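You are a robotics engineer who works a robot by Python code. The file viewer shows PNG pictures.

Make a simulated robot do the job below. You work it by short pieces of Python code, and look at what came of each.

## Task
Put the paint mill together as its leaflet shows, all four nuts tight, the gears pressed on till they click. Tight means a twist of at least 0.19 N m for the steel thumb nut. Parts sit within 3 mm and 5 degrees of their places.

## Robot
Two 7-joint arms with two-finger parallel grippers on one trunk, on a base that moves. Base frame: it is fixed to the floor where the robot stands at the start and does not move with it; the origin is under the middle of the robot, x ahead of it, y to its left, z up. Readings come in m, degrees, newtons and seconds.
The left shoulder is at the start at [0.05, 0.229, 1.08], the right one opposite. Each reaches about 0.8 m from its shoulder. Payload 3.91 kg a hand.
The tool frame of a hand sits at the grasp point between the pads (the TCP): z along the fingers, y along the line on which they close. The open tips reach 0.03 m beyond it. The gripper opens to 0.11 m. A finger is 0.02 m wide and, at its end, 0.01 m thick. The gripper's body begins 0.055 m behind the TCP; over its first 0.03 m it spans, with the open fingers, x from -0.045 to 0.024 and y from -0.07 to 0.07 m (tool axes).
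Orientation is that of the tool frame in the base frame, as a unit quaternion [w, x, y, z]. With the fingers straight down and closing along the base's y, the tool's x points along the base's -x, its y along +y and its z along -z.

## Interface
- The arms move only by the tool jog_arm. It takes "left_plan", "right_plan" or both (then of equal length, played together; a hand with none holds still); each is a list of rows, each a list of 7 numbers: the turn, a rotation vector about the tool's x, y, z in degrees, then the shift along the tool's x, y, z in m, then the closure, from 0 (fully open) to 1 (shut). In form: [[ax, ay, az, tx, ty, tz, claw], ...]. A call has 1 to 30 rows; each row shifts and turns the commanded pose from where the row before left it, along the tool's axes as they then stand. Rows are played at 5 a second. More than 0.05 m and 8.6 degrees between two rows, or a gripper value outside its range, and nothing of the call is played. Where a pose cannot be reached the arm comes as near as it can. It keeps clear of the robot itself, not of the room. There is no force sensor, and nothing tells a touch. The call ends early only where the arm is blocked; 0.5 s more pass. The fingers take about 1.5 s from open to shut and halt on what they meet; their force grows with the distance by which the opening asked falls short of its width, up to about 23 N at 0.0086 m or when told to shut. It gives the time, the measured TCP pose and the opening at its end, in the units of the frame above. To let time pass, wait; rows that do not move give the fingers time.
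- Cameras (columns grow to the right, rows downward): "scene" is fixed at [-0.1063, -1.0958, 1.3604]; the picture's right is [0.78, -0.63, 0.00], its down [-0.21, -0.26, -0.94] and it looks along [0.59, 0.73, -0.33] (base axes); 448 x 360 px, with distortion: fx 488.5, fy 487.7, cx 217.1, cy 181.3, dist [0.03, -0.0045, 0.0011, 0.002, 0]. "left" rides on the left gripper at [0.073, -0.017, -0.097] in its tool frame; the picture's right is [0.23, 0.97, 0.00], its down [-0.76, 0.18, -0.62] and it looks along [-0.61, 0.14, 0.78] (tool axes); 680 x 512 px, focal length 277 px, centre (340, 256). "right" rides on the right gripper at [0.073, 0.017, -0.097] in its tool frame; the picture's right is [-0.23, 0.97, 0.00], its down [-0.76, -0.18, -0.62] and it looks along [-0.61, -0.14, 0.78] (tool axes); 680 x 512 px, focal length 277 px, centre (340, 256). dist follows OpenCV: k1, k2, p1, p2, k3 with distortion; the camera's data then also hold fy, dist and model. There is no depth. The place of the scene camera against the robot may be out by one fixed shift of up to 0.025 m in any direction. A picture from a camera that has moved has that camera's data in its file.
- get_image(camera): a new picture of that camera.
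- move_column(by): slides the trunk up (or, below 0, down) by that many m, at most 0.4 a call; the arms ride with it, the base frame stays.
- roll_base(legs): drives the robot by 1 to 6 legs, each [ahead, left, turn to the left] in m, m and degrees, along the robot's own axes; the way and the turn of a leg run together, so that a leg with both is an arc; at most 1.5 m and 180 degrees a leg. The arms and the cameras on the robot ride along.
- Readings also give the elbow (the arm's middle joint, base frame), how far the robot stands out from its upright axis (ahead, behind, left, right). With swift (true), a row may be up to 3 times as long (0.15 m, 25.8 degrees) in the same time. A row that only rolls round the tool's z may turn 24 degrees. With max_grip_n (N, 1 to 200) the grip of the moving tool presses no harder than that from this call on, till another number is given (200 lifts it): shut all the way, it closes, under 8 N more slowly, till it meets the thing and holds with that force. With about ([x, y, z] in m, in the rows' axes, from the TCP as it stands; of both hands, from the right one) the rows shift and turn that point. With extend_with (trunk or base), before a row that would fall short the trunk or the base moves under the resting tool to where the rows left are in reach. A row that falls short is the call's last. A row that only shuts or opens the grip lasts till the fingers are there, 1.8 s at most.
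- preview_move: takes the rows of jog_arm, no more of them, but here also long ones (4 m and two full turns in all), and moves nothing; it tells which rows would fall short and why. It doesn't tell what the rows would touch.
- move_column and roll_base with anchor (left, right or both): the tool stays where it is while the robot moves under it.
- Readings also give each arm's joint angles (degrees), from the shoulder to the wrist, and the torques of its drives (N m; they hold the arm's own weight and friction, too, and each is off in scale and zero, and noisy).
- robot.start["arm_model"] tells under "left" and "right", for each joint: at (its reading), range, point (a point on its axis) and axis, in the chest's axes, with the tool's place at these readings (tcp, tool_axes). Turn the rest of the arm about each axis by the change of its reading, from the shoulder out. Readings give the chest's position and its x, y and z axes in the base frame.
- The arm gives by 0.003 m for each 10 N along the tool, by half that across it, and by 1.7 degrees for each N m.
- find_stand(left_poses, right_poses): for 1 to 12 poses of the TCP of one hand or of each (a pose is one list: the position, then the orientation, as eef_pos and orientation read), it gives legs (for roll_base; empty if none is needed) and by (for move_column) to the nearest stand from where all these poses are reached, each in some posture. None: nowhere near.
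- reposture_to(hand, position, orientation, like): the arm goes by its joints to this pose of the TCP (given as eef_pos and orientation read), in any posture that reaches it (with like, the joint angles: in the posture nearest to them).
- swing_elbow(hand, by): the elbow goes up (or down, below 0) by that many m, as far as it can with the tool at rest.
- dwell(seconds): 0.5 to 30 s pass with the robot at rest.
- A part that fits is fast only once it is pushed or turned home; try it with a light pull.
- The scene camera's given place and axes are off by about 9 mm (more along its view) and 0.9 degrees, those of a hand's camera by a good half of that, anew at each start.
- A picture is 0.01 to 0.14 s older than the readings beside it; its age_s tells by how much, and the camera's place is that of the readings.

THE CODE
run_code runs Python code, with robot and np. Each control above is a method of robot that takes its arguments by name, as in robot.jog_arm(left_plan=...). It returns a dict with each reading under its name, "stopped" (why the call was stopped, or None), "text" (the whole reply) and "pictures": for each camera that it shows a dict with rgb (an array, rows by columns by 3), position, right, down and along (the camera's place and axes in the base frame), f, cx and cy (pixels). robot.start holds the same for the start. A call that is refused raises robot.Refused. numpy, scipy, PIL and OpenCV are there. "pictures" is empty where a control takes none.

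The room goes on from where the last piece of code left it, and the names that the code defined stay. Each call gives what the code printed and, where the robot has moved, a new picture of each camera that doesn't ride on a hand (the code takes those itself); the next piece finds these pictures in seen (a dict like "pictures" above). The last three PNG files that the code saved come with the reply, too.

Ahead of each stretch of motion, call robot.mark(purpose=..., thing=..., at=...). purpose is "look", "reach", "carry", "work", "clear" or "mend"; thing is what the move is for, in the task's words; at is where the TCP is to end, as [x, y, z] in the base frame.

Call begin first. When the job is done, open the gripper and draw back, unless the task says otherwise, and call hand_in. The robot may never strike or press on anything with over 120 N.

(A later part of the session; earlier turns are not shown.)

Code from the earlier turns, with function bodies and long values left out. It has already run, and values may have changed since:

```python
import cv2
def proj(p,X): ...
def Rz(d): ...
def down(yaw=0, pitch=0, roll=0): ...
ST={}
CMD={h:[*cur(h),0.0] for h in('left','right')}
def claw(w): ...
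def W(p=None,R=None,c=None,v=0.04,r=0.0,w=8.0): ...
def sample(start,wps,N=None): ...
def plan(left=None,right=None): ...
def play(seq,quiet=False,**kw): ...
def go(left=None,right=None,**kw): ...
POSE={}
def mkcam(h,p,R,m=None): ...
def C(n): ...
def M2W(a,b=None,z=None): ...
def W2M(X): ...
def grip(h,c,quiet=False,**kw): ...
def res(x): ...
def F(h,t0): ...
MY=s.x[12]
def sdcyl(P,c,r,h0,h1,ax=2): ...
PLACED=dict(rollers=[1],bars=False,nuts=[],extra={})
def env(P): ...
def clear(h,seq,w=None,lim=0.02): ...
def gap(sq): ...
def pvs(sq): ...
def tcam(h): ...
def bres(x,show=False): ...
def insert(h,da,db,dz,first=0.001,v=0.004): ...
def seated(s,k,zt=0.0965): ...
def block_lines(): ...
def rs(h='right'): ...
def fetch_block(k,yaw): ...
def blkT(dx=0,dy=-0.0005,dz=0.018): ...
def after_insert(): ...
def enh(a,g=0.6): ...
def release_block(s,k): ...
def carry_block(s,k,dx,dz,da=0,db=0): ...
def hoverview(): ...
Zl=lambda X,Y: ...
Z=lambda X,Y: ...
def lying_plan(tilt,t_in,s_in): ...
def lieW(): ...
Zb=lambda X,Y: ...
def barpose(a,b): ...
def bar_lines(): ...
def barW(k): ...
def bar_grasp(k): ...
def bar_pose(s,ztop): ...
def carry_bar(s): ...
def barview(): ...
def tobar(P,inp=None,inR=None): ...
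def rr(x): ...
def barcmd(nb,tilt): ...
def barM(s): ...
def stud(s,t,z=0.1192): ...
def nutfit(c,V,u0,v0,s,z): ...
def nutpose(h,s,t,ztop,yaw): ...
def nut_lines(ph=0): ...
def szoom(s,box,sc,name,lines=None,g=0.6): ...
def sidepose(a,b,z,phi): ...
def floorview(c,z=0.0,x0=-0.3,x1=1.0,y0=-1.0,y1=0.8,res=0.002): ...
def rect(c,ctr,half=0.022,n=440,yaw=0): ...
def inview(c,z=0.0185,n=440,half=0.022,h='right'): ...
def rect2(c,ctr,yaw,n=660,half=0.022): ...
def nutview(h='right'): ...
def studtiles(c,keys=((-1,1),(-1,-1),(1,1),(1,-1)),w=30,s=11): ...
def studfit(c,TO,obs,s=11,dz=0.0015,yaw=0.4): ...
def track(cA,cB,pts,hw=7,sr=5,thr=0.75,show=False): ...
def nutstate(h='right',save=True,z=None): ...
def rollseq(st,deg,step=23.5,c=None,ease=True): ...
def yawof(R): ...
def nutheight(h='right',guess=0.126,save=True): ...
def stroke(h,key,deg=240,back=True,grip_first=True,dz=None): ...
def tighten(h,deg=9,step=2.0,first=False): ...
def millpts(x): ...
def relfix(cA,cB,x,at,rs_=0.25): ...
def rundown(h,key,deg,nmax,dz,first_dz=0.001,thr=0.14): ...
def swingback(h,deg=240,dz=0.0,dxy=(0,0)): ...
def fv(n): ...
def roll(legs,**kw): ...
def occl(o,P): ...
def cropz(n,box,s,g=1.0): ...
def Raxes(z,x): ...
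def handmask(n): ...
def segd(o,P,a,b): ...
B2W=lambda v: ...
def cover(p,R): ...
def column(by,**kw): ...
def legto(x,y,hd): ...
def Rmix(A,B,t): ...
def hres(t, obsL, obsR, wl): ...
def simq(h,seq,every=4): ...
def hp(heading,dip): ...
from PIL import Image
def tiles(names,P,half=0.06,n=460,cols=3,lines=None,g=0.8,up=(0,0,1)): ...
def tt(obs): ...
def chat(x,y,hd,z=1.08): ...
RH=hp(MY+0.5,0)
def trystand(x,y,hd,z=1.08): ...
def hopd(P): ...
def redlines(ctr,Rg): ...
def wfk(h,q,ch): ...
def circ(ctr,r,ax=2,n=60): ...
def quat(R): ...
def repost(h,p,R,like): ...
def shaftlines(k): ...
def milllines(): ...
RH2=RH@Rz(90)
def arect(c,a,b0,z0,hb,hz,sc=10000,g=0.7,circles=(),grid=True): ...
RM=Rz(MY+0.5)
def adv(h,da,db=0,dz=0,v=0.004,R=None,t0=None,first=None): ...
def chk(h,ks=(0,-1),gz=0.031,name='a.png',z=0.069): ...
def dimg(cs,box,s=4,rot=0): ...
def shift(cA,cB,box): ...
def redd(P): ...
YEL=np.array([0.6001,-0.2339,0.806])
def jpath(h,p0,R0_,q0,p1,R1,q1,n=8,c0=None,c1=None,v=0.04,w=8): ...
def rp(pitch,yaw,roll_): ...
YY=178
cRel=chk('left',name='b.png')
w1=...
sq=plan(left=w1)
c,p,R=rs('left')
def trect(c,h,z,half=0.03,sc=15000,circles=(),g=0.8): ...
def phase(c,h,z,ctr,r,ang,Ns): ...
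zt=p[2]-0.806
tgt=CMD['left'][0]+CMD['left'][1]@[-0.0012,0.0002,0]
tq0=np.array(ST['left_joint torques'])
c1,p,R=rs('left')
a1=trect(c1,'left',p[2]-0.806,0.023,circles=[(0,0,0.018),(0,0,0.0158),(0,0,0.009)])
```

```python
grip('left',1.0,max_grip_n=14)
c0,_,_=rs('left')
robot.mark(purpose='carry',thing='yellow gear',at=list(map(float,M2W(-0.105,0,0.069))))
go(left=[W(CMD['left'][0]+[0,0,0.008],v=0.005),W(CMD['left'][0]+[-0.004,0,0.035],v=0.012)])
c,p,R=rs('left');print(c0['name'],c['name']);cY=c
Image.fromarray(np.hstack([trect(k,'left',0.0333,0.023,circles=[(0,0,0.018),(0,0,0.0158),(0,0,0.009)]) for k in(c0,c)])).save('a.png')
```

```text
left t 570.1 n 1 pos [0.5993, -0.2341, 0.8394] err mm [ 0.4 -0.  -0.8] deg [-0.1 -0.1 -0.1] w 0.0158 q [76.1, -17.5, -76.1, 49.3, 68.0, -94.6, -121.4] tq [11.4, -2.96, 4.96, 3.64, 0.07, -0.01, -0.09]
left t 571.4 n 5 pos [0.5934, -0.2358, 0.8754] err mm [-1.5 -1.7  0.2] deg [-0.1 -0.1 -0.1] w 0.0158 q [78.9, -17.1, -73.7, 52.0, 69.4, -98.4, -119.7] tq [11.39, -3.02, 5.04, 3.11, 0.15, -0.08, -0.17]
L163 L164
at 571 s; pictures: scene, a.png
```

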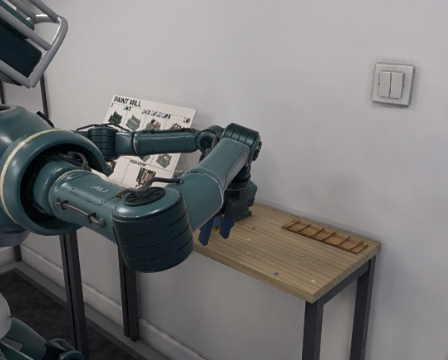

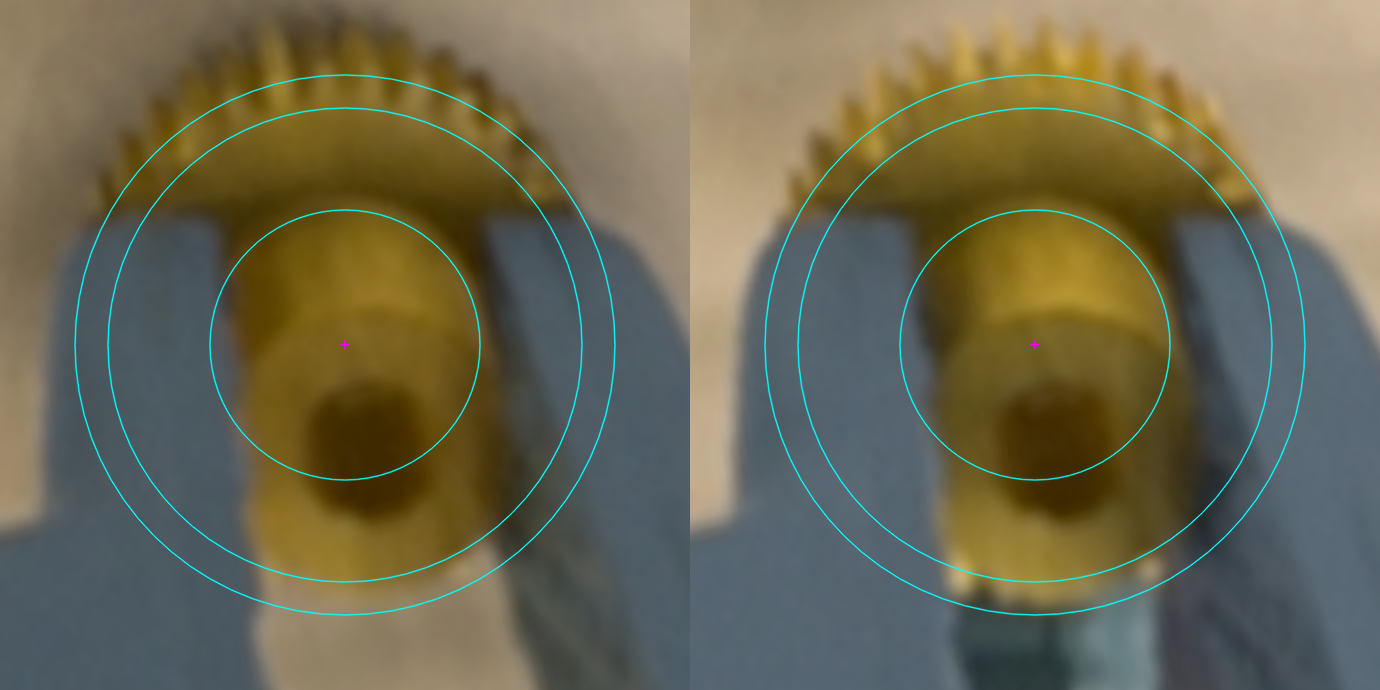

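```python
cH=C('L161');zt=POSE['L161'][0][2]-0.806
for ang in[(-180,180),(-130,-50),(50,130),(-50,50)]:
    print(ang);phase(cH,'left',zt,(-0.0011,0.0002),[0.0160,0.0165],ang,[32,33,34] if ang[1]-ang[0]>300 else [33,34])
phase(C('L163'),'left',0.0333,(0.0005,0),[0.0163,0.0167],(-50,50),[33,34])
print('red');phase(cRel,'left',0.032,(0,0),[0.0243,0.0248],(-50,50),[48,49,50,51,52])
def polar(c,h,z,ctr,r0,r1,name=None,a0=-180,a1=180,sc=3.8):
    t=mkcam(h,np.zeros(3),np.eye(3));th=np.radians(np.arange(a0,a1,1/sc));rr=np.linspace(r1,r0,120);TH,RR=np.meshgrid(th,rr)
    m=proj(t,np.stack([ctr[0]+RR*np.cos(TH),ctr[1]+RR*np.sin(TH),0*TH+z],-1).reshape(-1,3)).reshape(*TH.shape,2).astype(np.float32)
    im=enh(cv2.remap(c['rgb'],m[...,0],m[...,1],cv2.INTER_CUBIC),0.8)
    for a_ in range(a0,a1,30): cv2.line(im,(int((a_-a0)*sc),0),(int((a_-a0)*sc),25),(255,0,255),1);cv2.putText(im,str(a_),(int((a_-a0)*sc)+2,12),0,0.4,(255,0,255),1)
    return im
Image.fromarray(np.vstack([polar(cH,'left',zt,(-0.0011,0.0002),0.012,0.021),polar(C('L163'),'left',0.0333,(0.0005,0),0.012,0.021),polar(cRel,'left',0.032,(0,0),0.02,0.029)])).save('a.png')
```

```text
(-180, 180)
N 32 amp 3094 bright at 3.99 deg (of 11.25)
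N 33 amp 8831 bright at -5.18 deg (of 10.91)
N 34 amp 14496 bright at -4.60 deg (of 10.59)
(-130, -50)
N 33 amp 3208 bright at -1.83 deg (of 10.91)
N 34 amp 3287 bright at -4.48 deg (of 10.59)
(50, 130)
N 33 amp 3632 bright at 3.82 deg (of 10.91)
N 34 amp 3701 bright at -4.27 deg (of 10.59)
(-50, 50)
N 33 amp 4077 bright at -4.94 deg (of 10.91)
N 34 amp 4273 bright at -4.76 deg (of 10.59)
N 33 amp 2795 bright at -4.64 deg (of 10.91)
N 34 amp 2903 bright at -4.51 deg (of 10.59)
red
N 48 amp 2576 bright at 1.59 deg (of 7.50)
N 49 amp 2832 bright at 1.62 deg (of 7.35)
N 50 amp 2832 bright at 1.63 deg (of 7.20)
N 51 amp 2573 bright at 1.62 deg (of 7.06)
N 52 amp 2112 bright at 1.61 deg (of 6.92)
at 571 s; pictures: a.png
```

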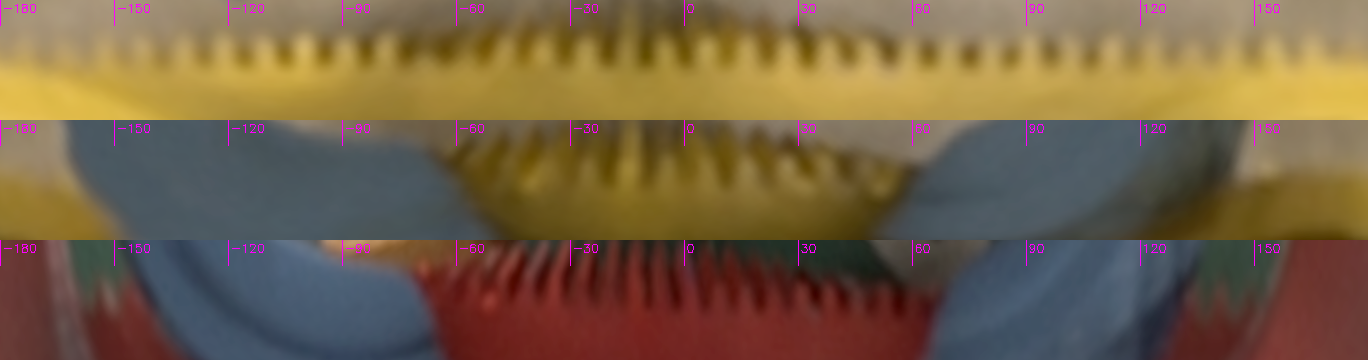

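```python
del PLACED['extra']['yel']
def heldclear(seq,r,z0=0.032,z1=0.042):
    P=np.vstack([circ([0,0,z],r,2,24) for z in(z0,z1)]+[np.array([[0,0,z1]])]);m={}
    for i,(p_,R_,_) in enumerate(seq):
        for e,d in env(P@R_.T+p_).items():
            if d.min()<m.get(e,(0.025,))[0]: m[e]=(round(float(d.min()),4),i)
    print('held',m)
w1=[W(YEL+[-0.012,0.012,0.10],rp(85,0,6),v=0.03,r=0.012),W(M2W(-0.138,-0.065,0.105),rp(55,-6,4),v=0.04,r=0.03),W(M2W(-0.147,-0.008,0.082),rp(12,-2,0),v=0.04,r=0.012),W(M2W(-0.135,0,0.0688),RH,v=0.012)]
sq=plan(left=w1);clear('left',sq['left'],w=0.017,lim=0.025);heldclear(sq['left'],0.018);simq('left',sq['left'],3)
if pvs(sq): play(sq)
c,p,R=rs('left');Image.fromarray(c['rgb']).resize((1360,1024),Image.BICUBIC).save('l.png');pM=W2M(p);print(c['name'],pM,(Rz(MY).T@R).round(3))
A=arect(c,-0.063,0.0,0.075,0.07,0.025,10000,circles=[(k*0.042,0.069,0.0062) for k in(-1,0,1)])
B=arect(c,-0.080,0.0,0.075,0.07,0.025,10000,circles=[(k*0.042,0.069,0.004) for k in(-1,0,1)])
Image.fromarray(np.vstack([A,B])).save('a.png')
```

```text
left 13 {'finger/red': (0.0179, 12), 'finger/roller': (0.0241, 12)}
held {'roller': (0.012, 12), 'red': (0.0152, 12)}
left [  80.  -15.  -74.   58.   69. -100. -117.] [ 0.44 -0.03  1.03] 
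left [  80.   -1.  -80.   90.   56.  -97. -103.] [0.46 0.04 1.03] 
left [ 79.   8. -91. 109.  32. -96. -89.] [0.47 0.09 1.02] 
left [  78.   10. -106.  116.    3. -103.  -75.] [0.46 0.1  1.01] 
left [  75.    7. -118.  108.  -17. -110.  -66.] [0.46 0.09 0.99] 
every row is in reach
left t 574.4 n 13 pos [0.5678, -0.1008, 0.8646] err mm [-2.6  0.6 -1.1] deg [-0.2 -0.1  0. ] w 0.0158 q [75.4, 6.8, -118.5, 108.6, -16.5, -110.0, -65.7] tq [8.7, -2.23, 6.16, 2.56, -0.95, -0.35, -0.11]
L165 [-0.1377 -0.      0.0676] [[-0.001  0.009  1.   ]
 [ 0.005 -1.     0.009]
 [ 1.     0.005  0.001]]
at 574 s; pictures: scene, l.png, a.png
```

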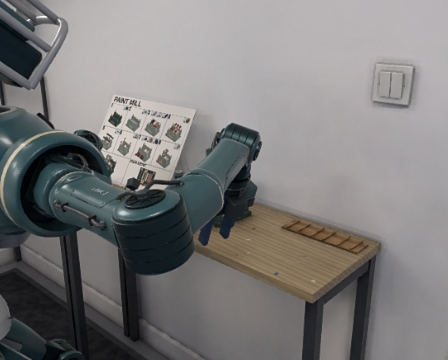

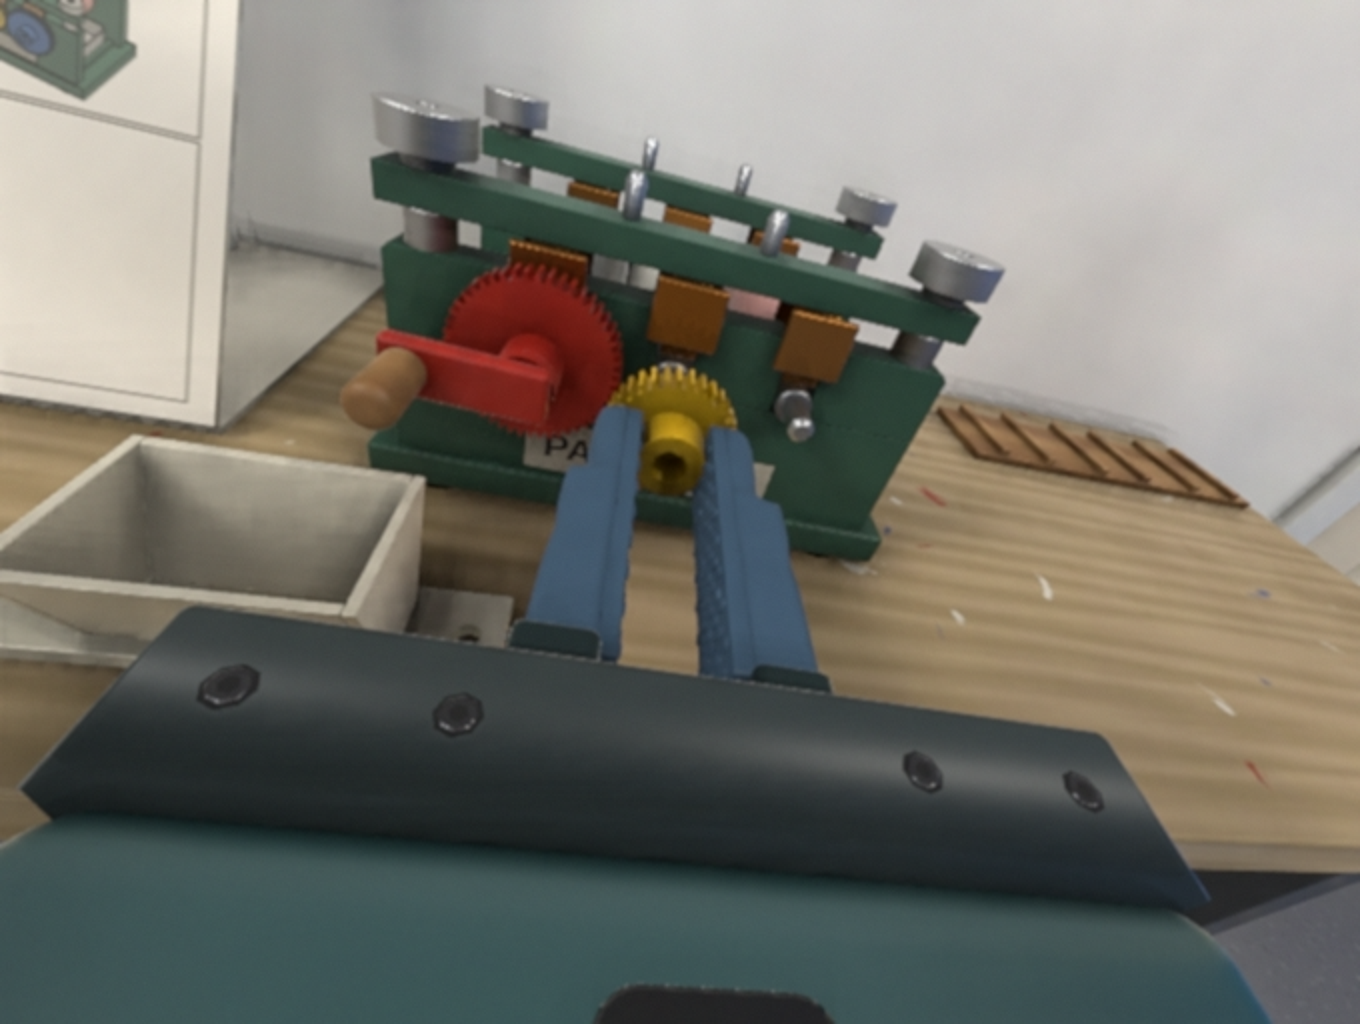

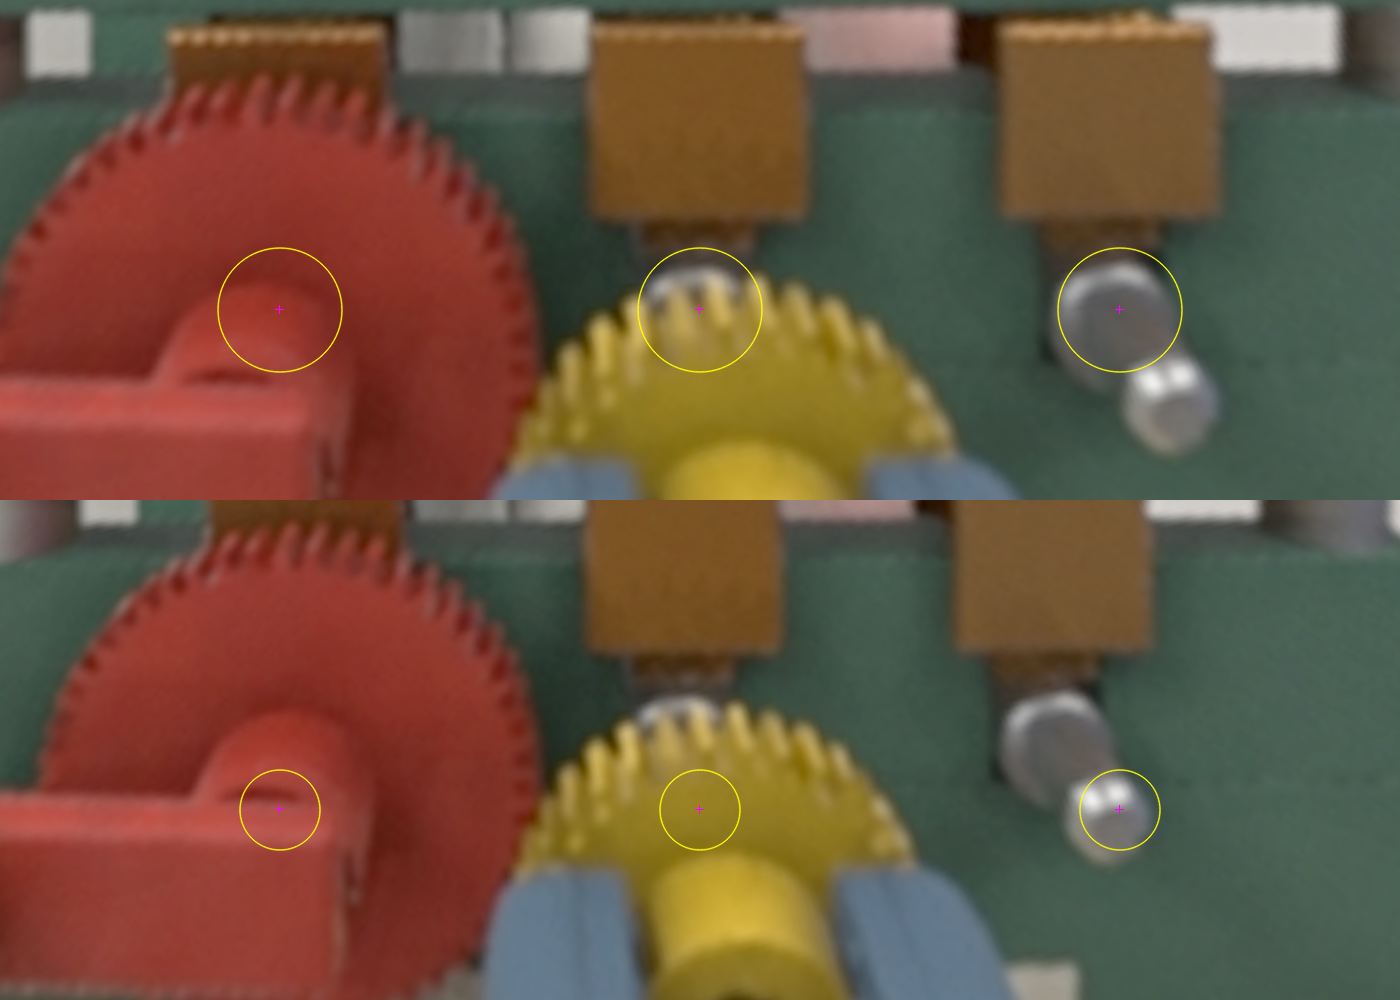

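```python
robot.mark(purpose='work',thing='yellow gear',at=list(map(float,M2W(-0.1045,0,0.068))))
adv('left',0.012,0,-0.0009,first=0.007)
def chk2(h,r,gz,name='a.png'):
    "shafts and held gear, both in tool axes"
    c,p,R=rs(h);pM=W2M(p);print(c['name'],pM.round(4),(Rz(MY).T@R)[:,2].round(4))
    A=arect(c,-0.0625,0.0,0.072,0.07,0.026,10000,circles=[(k*0.042,0.068,0.006) for k in(-1,0,1)])
    g=W2M(p+R[:,2]*gz)
    G=arect(c,g[0],0.0,0.072,0.07,0.026,10000,circles=[(g[1],g[2],r),(g[1],g[2],r-0.00225)]);print('gear axis at',g.round(4))
    Image.fromarray(np.vstack([A,G])).save(name);return c
c=chk2('left',0.018,0.0333);tqA=np.array(ST['left_joint torques'])
```

```text
left t 575.8 n 5 pos [0.5818, -0.1009, 0.8655] err mm [-0.5 -0.5  0.7] deg [-0.2  0.1 -0.1] w 0.0158 q [75.8, 7.3, -118.0, 107.0, -16.1, -107.5, -65.6] tq [9.7, -1.32, 5.95, 2.36, -1.01, -0.24, -0.09]
force (mill axes) [2.  1.6 0.4] [-0.01  0.06 -0.4 ] TCP [-0.1241  0.0005  0.068 ] cmd [-0.123   0.0001  0.0679]
L166 [-0.1241  0.0005  0.068 ] [ 1.      0.0079 -0.0015]
gear axis at [-0.0908  0.0008  0.068 ]
at 576 s; pictures: scene, a.png
```

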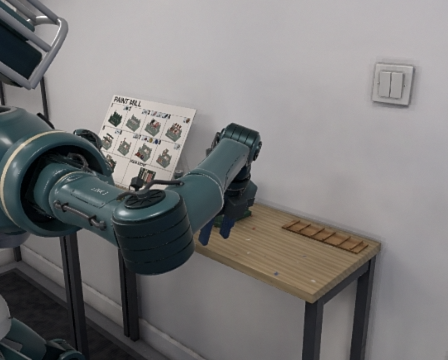

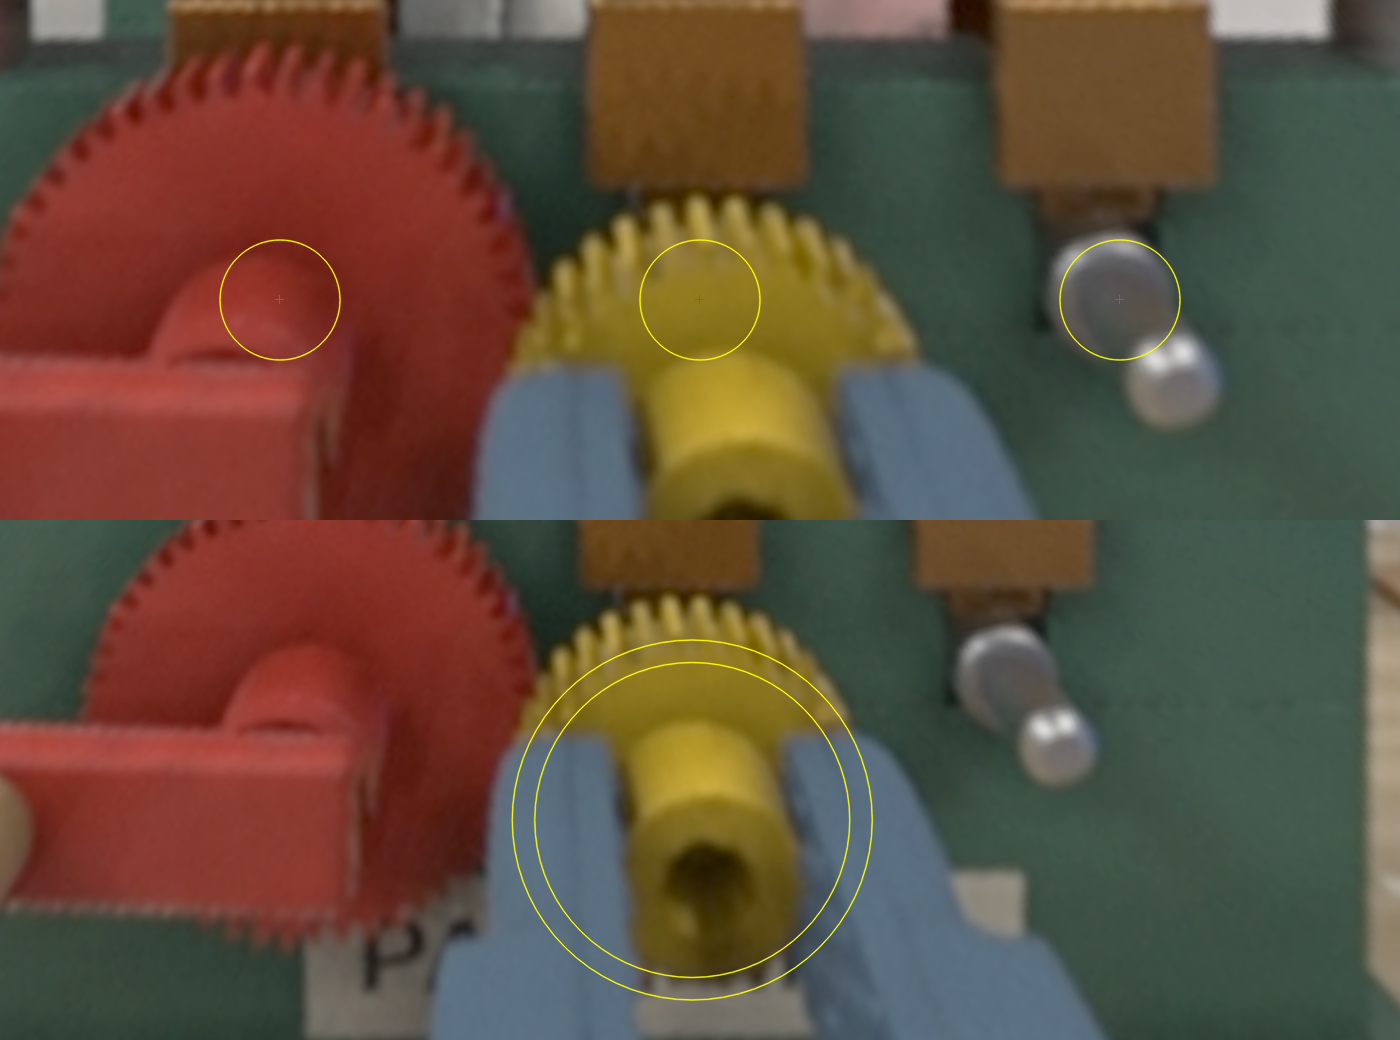

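```python
adv('left',0.008,0,-0.0002,v=0.003,first=0.001,t0=tqA)
f=RM.T@F('left',tqA)[0]
if f[0]<5:
    adv('left',0.007,0,0,v=0.003,t0=tqA)
c=chk2('left',0.018,0.0333)
```

```text
left t 576.8 n 4 pos [0.5891, -0.1006, 0.8649] err mm [-1.2 -0.9  0.3] deg [-0.2  0.1 -0.1] w 0.0158 q [76.1, 7.6, -117.7, 105.8, -15.9, -105.9, -65.4] tq [9.81, -1.28, 6.12, 1.92, -0.97, -0.37, -0.1]
force (mill axes) [ 0.8 -0.4 -0. ] [ 0.01 -0.03  0.2 ] TCP [-0.1161 -0.0001  0.0678] cmd [-0.115   0.0002  0.0677]
left t 577.8 n 4 pos [0.5972, -0.0997, 0.8653] err mm [-0.1 -0.5  0.7] deg [-0.2  0.1 -0.1] w 0.0158 q [76.2, 7.8, -117.5, 104.7, -15.7, -104.6, -65.2] tq [10.11, -0.93, 6.32, 1.92, -0.89, -0.33, -0.1]
force (mill axes) [ 1.5 -0.   0.6] [0.01 0.16 0.12] TCP [-0.1085 -0.0004  0.0679] cmd [-0.108   0.0002  0.0677]
L167 [-0.1085 -0.0004  0.0679] [ 1.      0.0076 -0.0028]
gear axis at [-0.0752 -0.0002  0.0678]
at 578 s; pictures: scene, a.png
```

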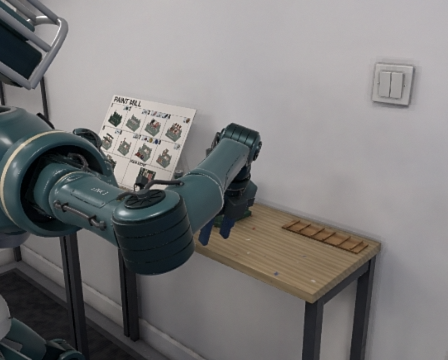

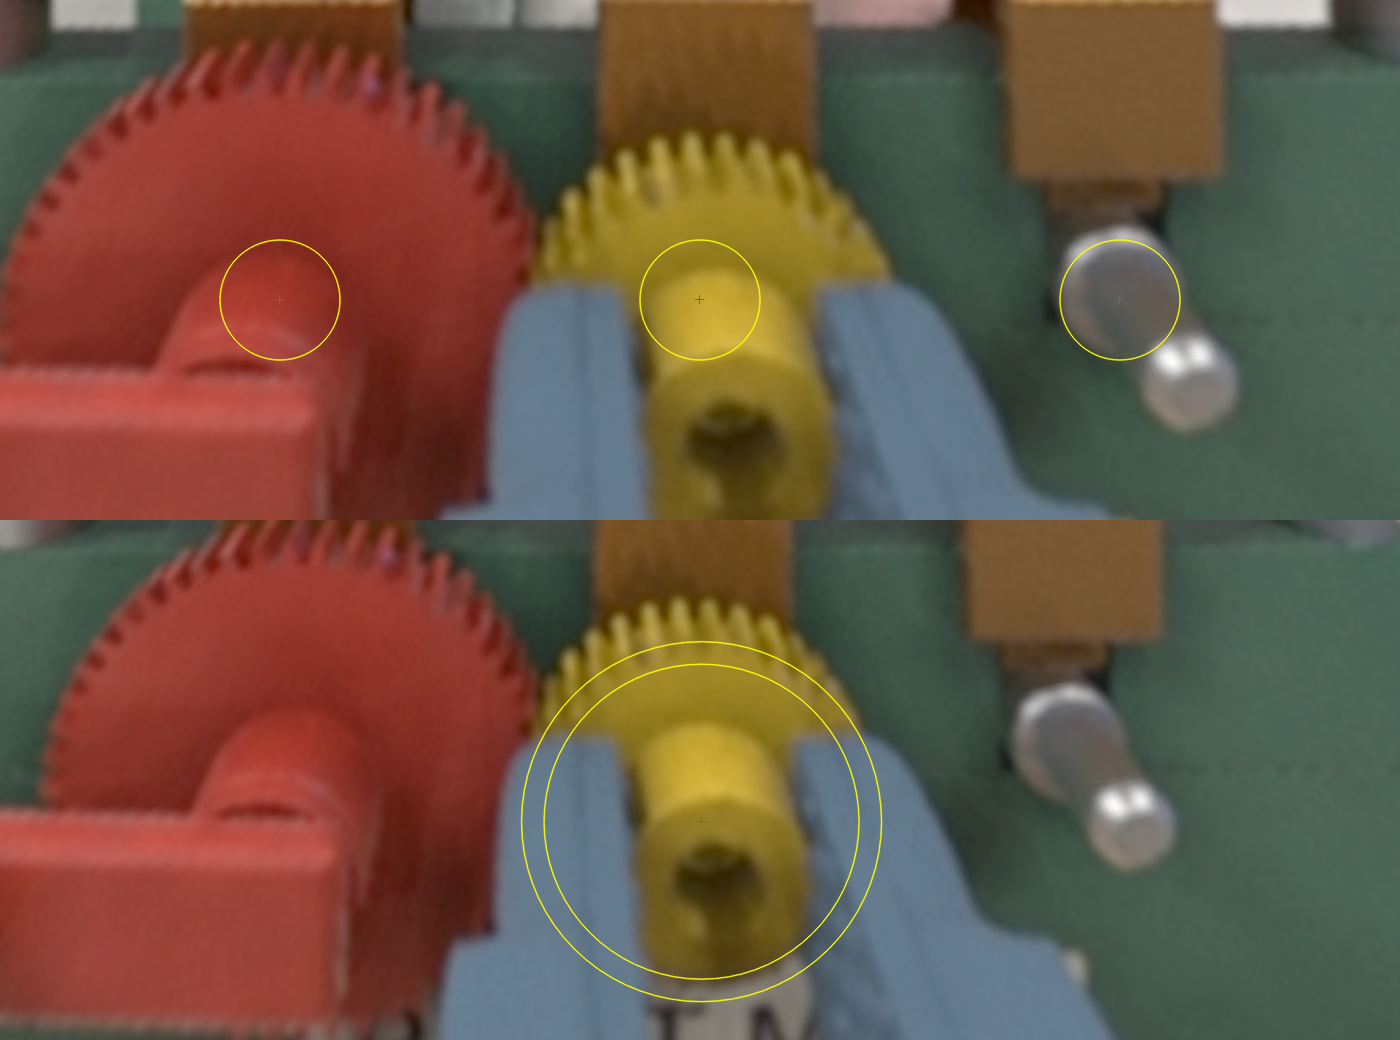

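```python
tqB=np.array(ST['left_joint torques'])
adv('left',0.008,0,0,v=0.003,t0=tqB);cB,_,_=rs('left')
f=RM.T@F('left',tqB)[0]
adv('left',float(np.clip((25-f[0])*0.0003,0.001,0.005)),0,0,v=0.002,t0=tqB)
c=chk2('left',0.018,0.0333)
def shifts(k): print('gear',shift(cB,k,(318,186,356,204)),'hub',shift(cB,k,(325,222,346,244)),'red',shift(cB,k,(215,135,280,190)),'pink',shift(cB,k,(400,160,450,240)))
shifts(c)
```

```text
left t 578.8 n 4 pos [0.5987, -0.0996, 0.8652] err mm [-6.5 -1.1  0.6] deg [-0.2  0.1 -0.1] w 0.0158 q [76.3, 7.8, -117.3, 104.1, -15.6, -103.8, -65.2] tq [11.68, 1.03, 6.68, -1.4, -1.08, -0.04, -0.03]
force (mill axes) [11.3 -1.7 -2.5] [-0.07 -0.46 -0.02] TCP [-0.106   0.0002  0.0686] cmd [-0.1     0.0003  0.0677]
left t 579.8 n 4 pos [0.6028, -0.1009, 0.8644] err mm [-6.5 -2.7 -0.2] deg [-0.2  0.1 -0.1] w 0.0164 q [76.2, 7.9, -117.2, 103.7, -15.5, -103.3, -65.1] tq [12.29, 1.2, 7.52, -4.45, -1.04, -0.05, -0.03]
force (mill axes) [19.6 -6.2 -4.9] [-0.07 -0.83  0.8 ] TCP [-0.1037 -0.0008  0.0678] cmd [-0.0959  0.0003  0.0677]
L169 [-0.1037 -0.0008  0.0678] [ 1.      0.0072 -0.0025]
gear axis at [-0.0704 -0.0006  0.0677]
gear (np.float64(0.0), np.float64(1.4), 0.93) hub (np.float64(0.2), np.float64(1.6), 0.98) red (np.float64(-1.0), np.float64(0.4), 0.96) pink (np.float64(0.4), np.float64(1.0), 0.99)
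at 580 s; pictures: scene, a.png
```

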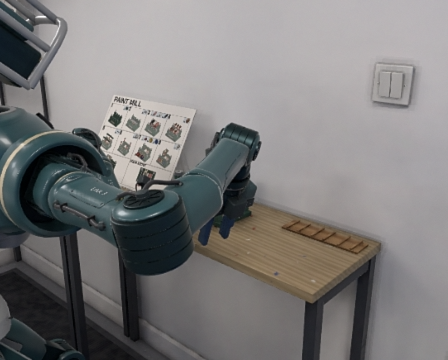

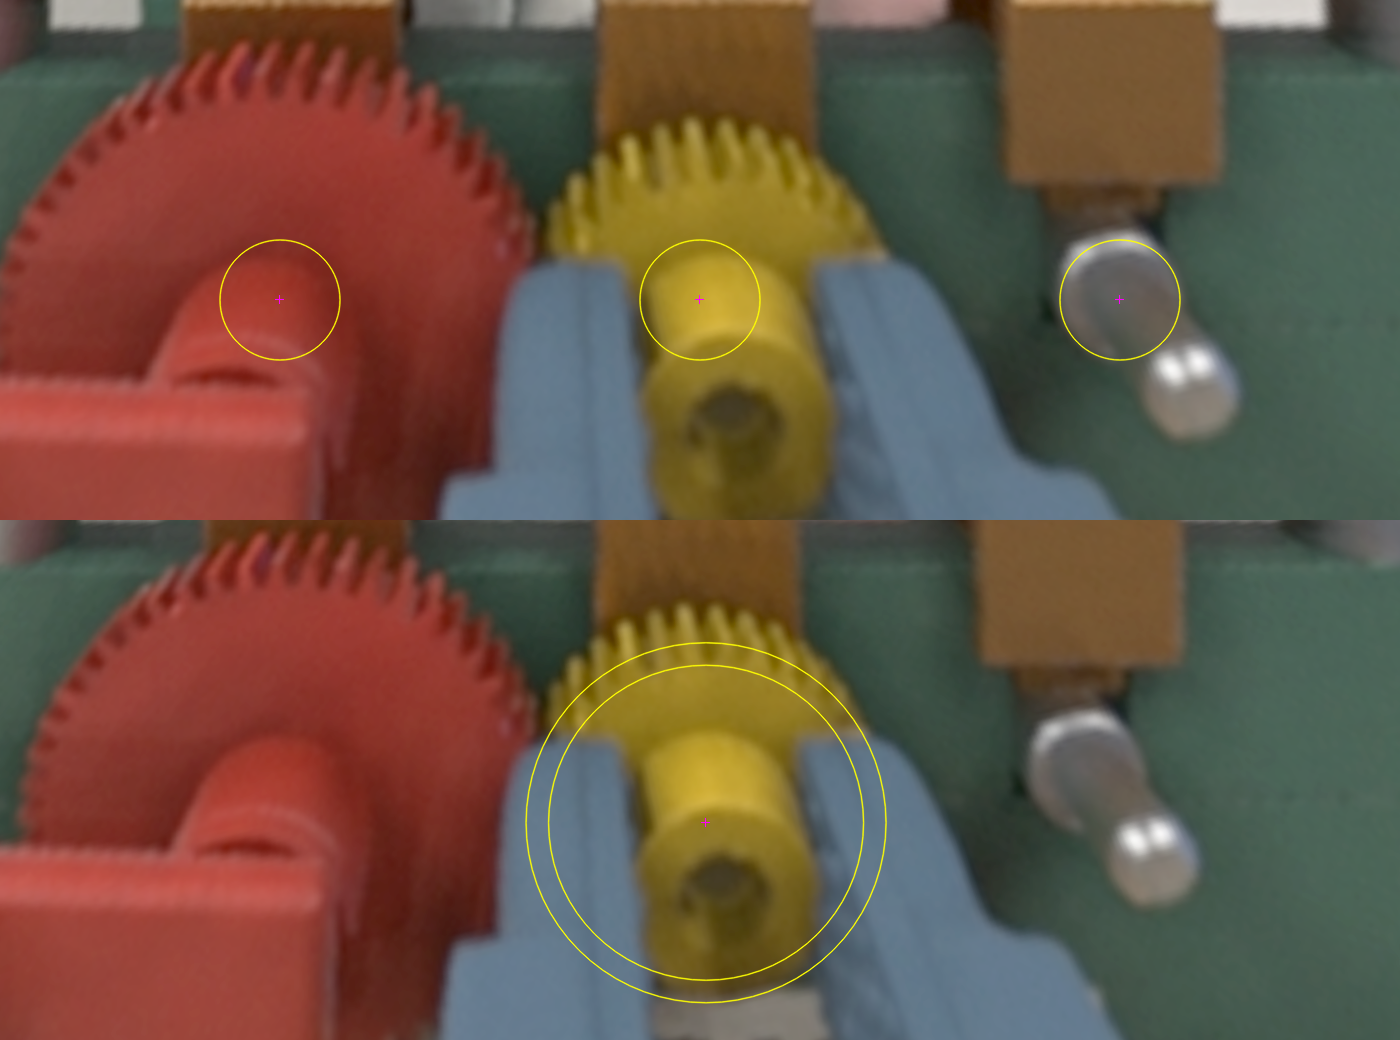

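```python
cB=c
adv('left',-0.0115,0,0,v=0.003,t0=tqB)
c=chk2('left',0.018,0.0333);shifts(c)
```

```text
left t 581.0 n 5 pos [0.6006, -0.0993, 0.8645] err mm [ 2.7 -0.2 -0.1] deg [-0.3  0.2 -0.4] w 0.0164 q [76.2, 8.0, -117.2, 104.4, -15.8, -103.8, -65.4] tq [9.47, -1.22, 5.46, 3.87, -0.92, -0.76, -0.12]
force (mill axes) [-7.3  3.7  1.4] [ 0.02  0.03 -0.3 ] TCP [-0.1049 -0.0006  0.0685] cmd [-0.1074  0.0002  0.0677]
L170 [-0.1049 -0.0006  0.0685] [ 1.      0.0043 -0.0027]
gear axis at [-0.0716 -0.0005  0.0684]
gear (np.float64(0.2), np.float64(-0.2), 0.94) hub (np.float64(-0.2), np.float64(0.2), 0.99) red (np.float64(1.6), np.float64(-0.2), 0.95) pink (np.float64(0.6), np.float64(-0.6), 0.99)
at 581 s; pictures: scene, a.png
```

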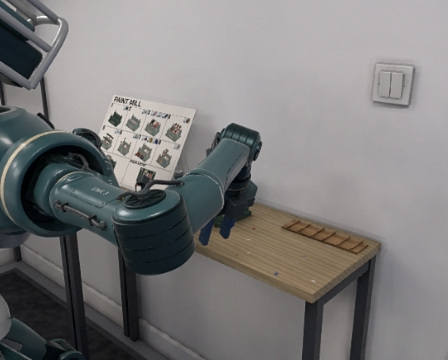

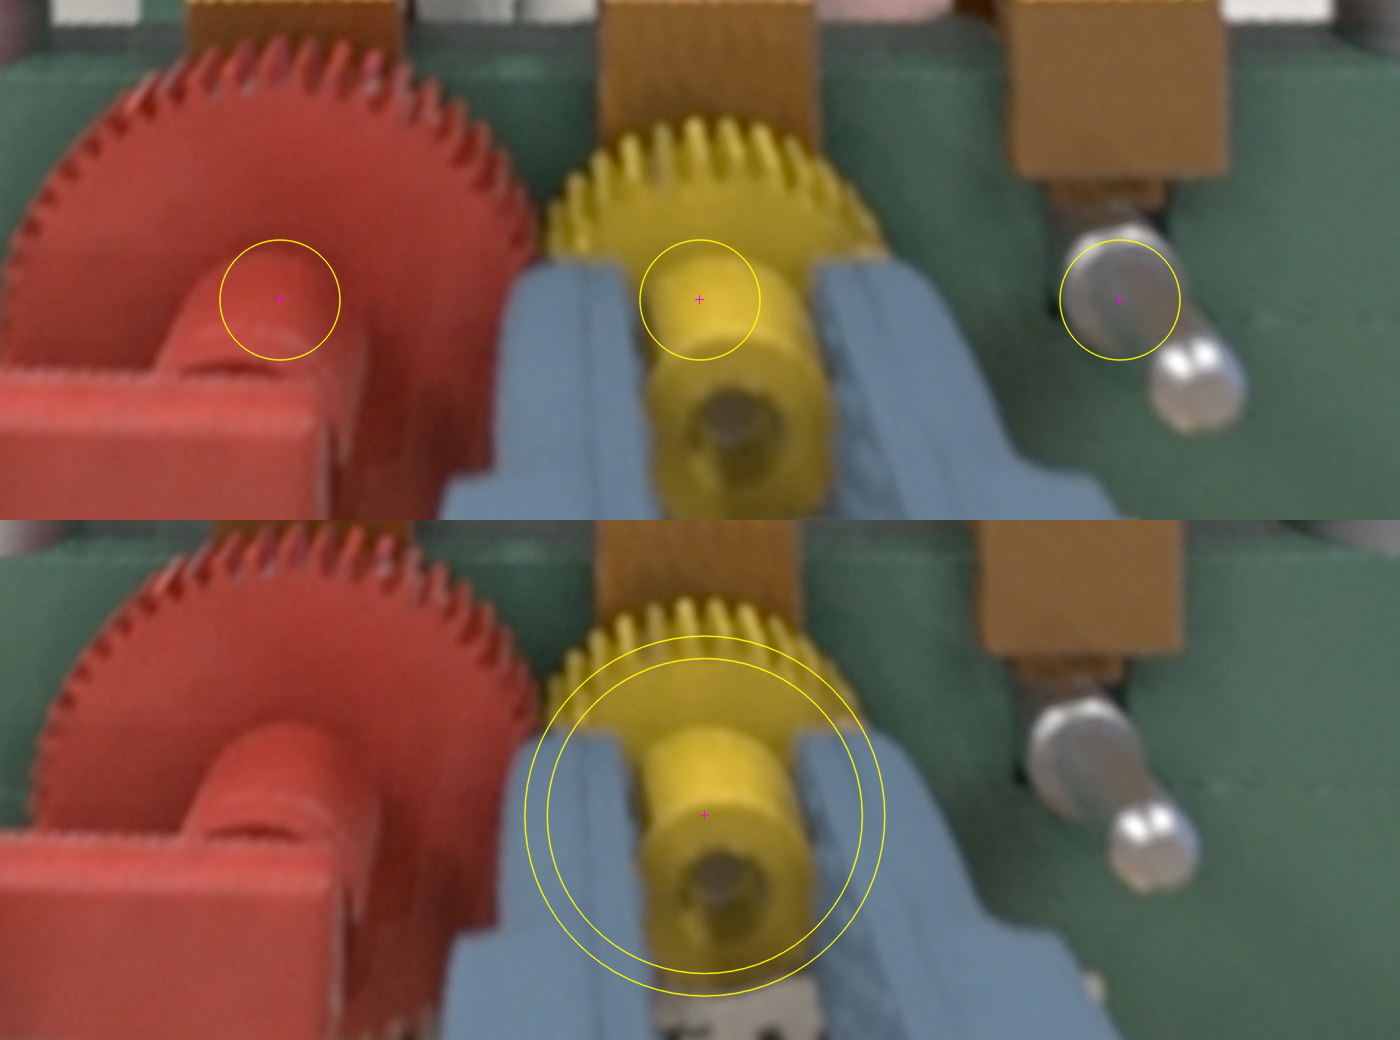

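```python
PLACED['extra']['yelM']=lambda P:np.minimum(sdcyl(W2M(P),[0,0.0685],0.018,-0.072,-0.063,0),sdcyl(W2M(P),[0,0.0685],0.0085,-0.084,-0.07,0))
BLU=np.array([0.553,0.264,0.806]);YB=186
st=(CMD['left'][0]+RM@[0.0015,0,0],CMD['left'][1],claw(0.024))
w1=[W(M2W(-0.138,0.0,0.070),RH,v=0.02,r=0.01),W(M2W(-0.155,0.02,0.115),rp(22,0,0),claw(0.03),v=0.04,r=0.025),W(M2W(-0.16,0.16,0.13),rp(62,0,0),claw(0.034),v=0.05,r=0.04),W(BLU+[-0.004,-0.012,0.105],down(YB),v=0.05,r=0.02),W(BLU+[0,0,0.068],down(YB),v=0.02)]
s1=sample(st,w1);clear('left',s1[2:],lim=0.03);simq('left',s1,3)
s2=sample(s1[-1],[W(BLU+[0,0,0.034],v=0.012)]);clear('left',s2)
pvs({'left':s1+s2});print(W2M(BLU))
```

```text
left 15 {'finger/red': (0.0183, 0), 'finger/yelM': (0.0294, 0), 'finger/blue': (0.026, 14)}
left [  76.    8. -118.  106.  -16. -106.  -66.] [0.46 0.09 0.99] 
left [  78.   13. -108.  120.   -2. -108.  -73.] [0.46 0.12 1.01] 
left [  81.   28.  -92.  131.   27. -101.  -83.] [0.45 0.19 1.03] 
left [ 83.  44. -80. 129.  59. -93. -98.] [0.41 0.27 1.05] 
left [  83.   61.  -77.  114.   82.  -92. -127.] [0.35 0.34 1.06] 
left [  81.   64.  -79.   98.   87.  -94. -144.] [0.33 0.35 1.05] 
left [  80.   64.  -79.   97.   86.  -92. -145.] [0.33 0.35 1.05] 
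left 4 {'finger/blue': (-0.008, 3), 'finger/table': (0.013, 3)}
every row is in reach
[-0.1253  0.3657  0.0091]
at 581 s; pictures: scene
```

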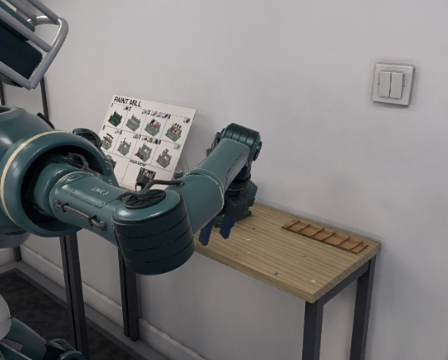

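```python
robot.mark(purpose='clear',thing='yellow gear',at=list(map(float,M2W(-0.138,0,0.07))))
go(left=[W(CMD['left'][0]+RM@[0.0015,0,0],v=0.004)],quiet=True)
grip('left',claw(0.024))
cRelY=chk2('left',0.018,0.0333,name='b.png')
robot.mark(purpose='reach',thing='blue gear',at=list(map(float,BLU+[0,0,0.034])))
go(left=w1)
c,p,R=rs('left');Image.fromarray(c['rgb']).resize((1360,1024),Image.BICUBIC).save('l.png');print(c['name'],p);cHB=c
zt=p[2]-0.806
Image.fromarray(np.hstack([trect(c,'left',zt,0.032,sc=11000,circles=[(0,0,0.026),(0,0,0.0238),(0,0,0.009)]),trect(c,'left',zt-0.012,0.032,sc=11000,circles=[(0,0,0.009),(0,0,0.0043)])])).save('a.png')
```

```text
left t 582.1 n 1 pos [0.599, -0.0996, 0.8641] err mm [-0.4 -0.6 -0.5] deg [ 0.1 -0.1  0. ] w 0.0242 q [76.0, 7.9, -117.3, 104.2, -16.0, -104.2, -65.5] tq [9.4, -2.11, 6.15, 1.92, -1.1, -0.26, -0.1]
L171 [-0.1067  0.0005  0.0674] [1.     0.0095 0.0004]
gear axis at [-0.0734  0.0008  0.0674]
left t 586.0 n 17 pos [0.5526, 0.2627, 0.874] err mm [-0.4 -1.3 -0. ] deg [0.  0.  0.1] w 0.0339 q [79.0, 64.0, -78.5, 97.2, 85.4, -92.2, -145.1] tq [8.98, 1.13, 7.06, 0.7, -0.06, 0.01, -0.14]
L172 [0.5519 0.2628 0.8739]
at 586 s; pictures: scene, b.png, l.png, a.png
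```

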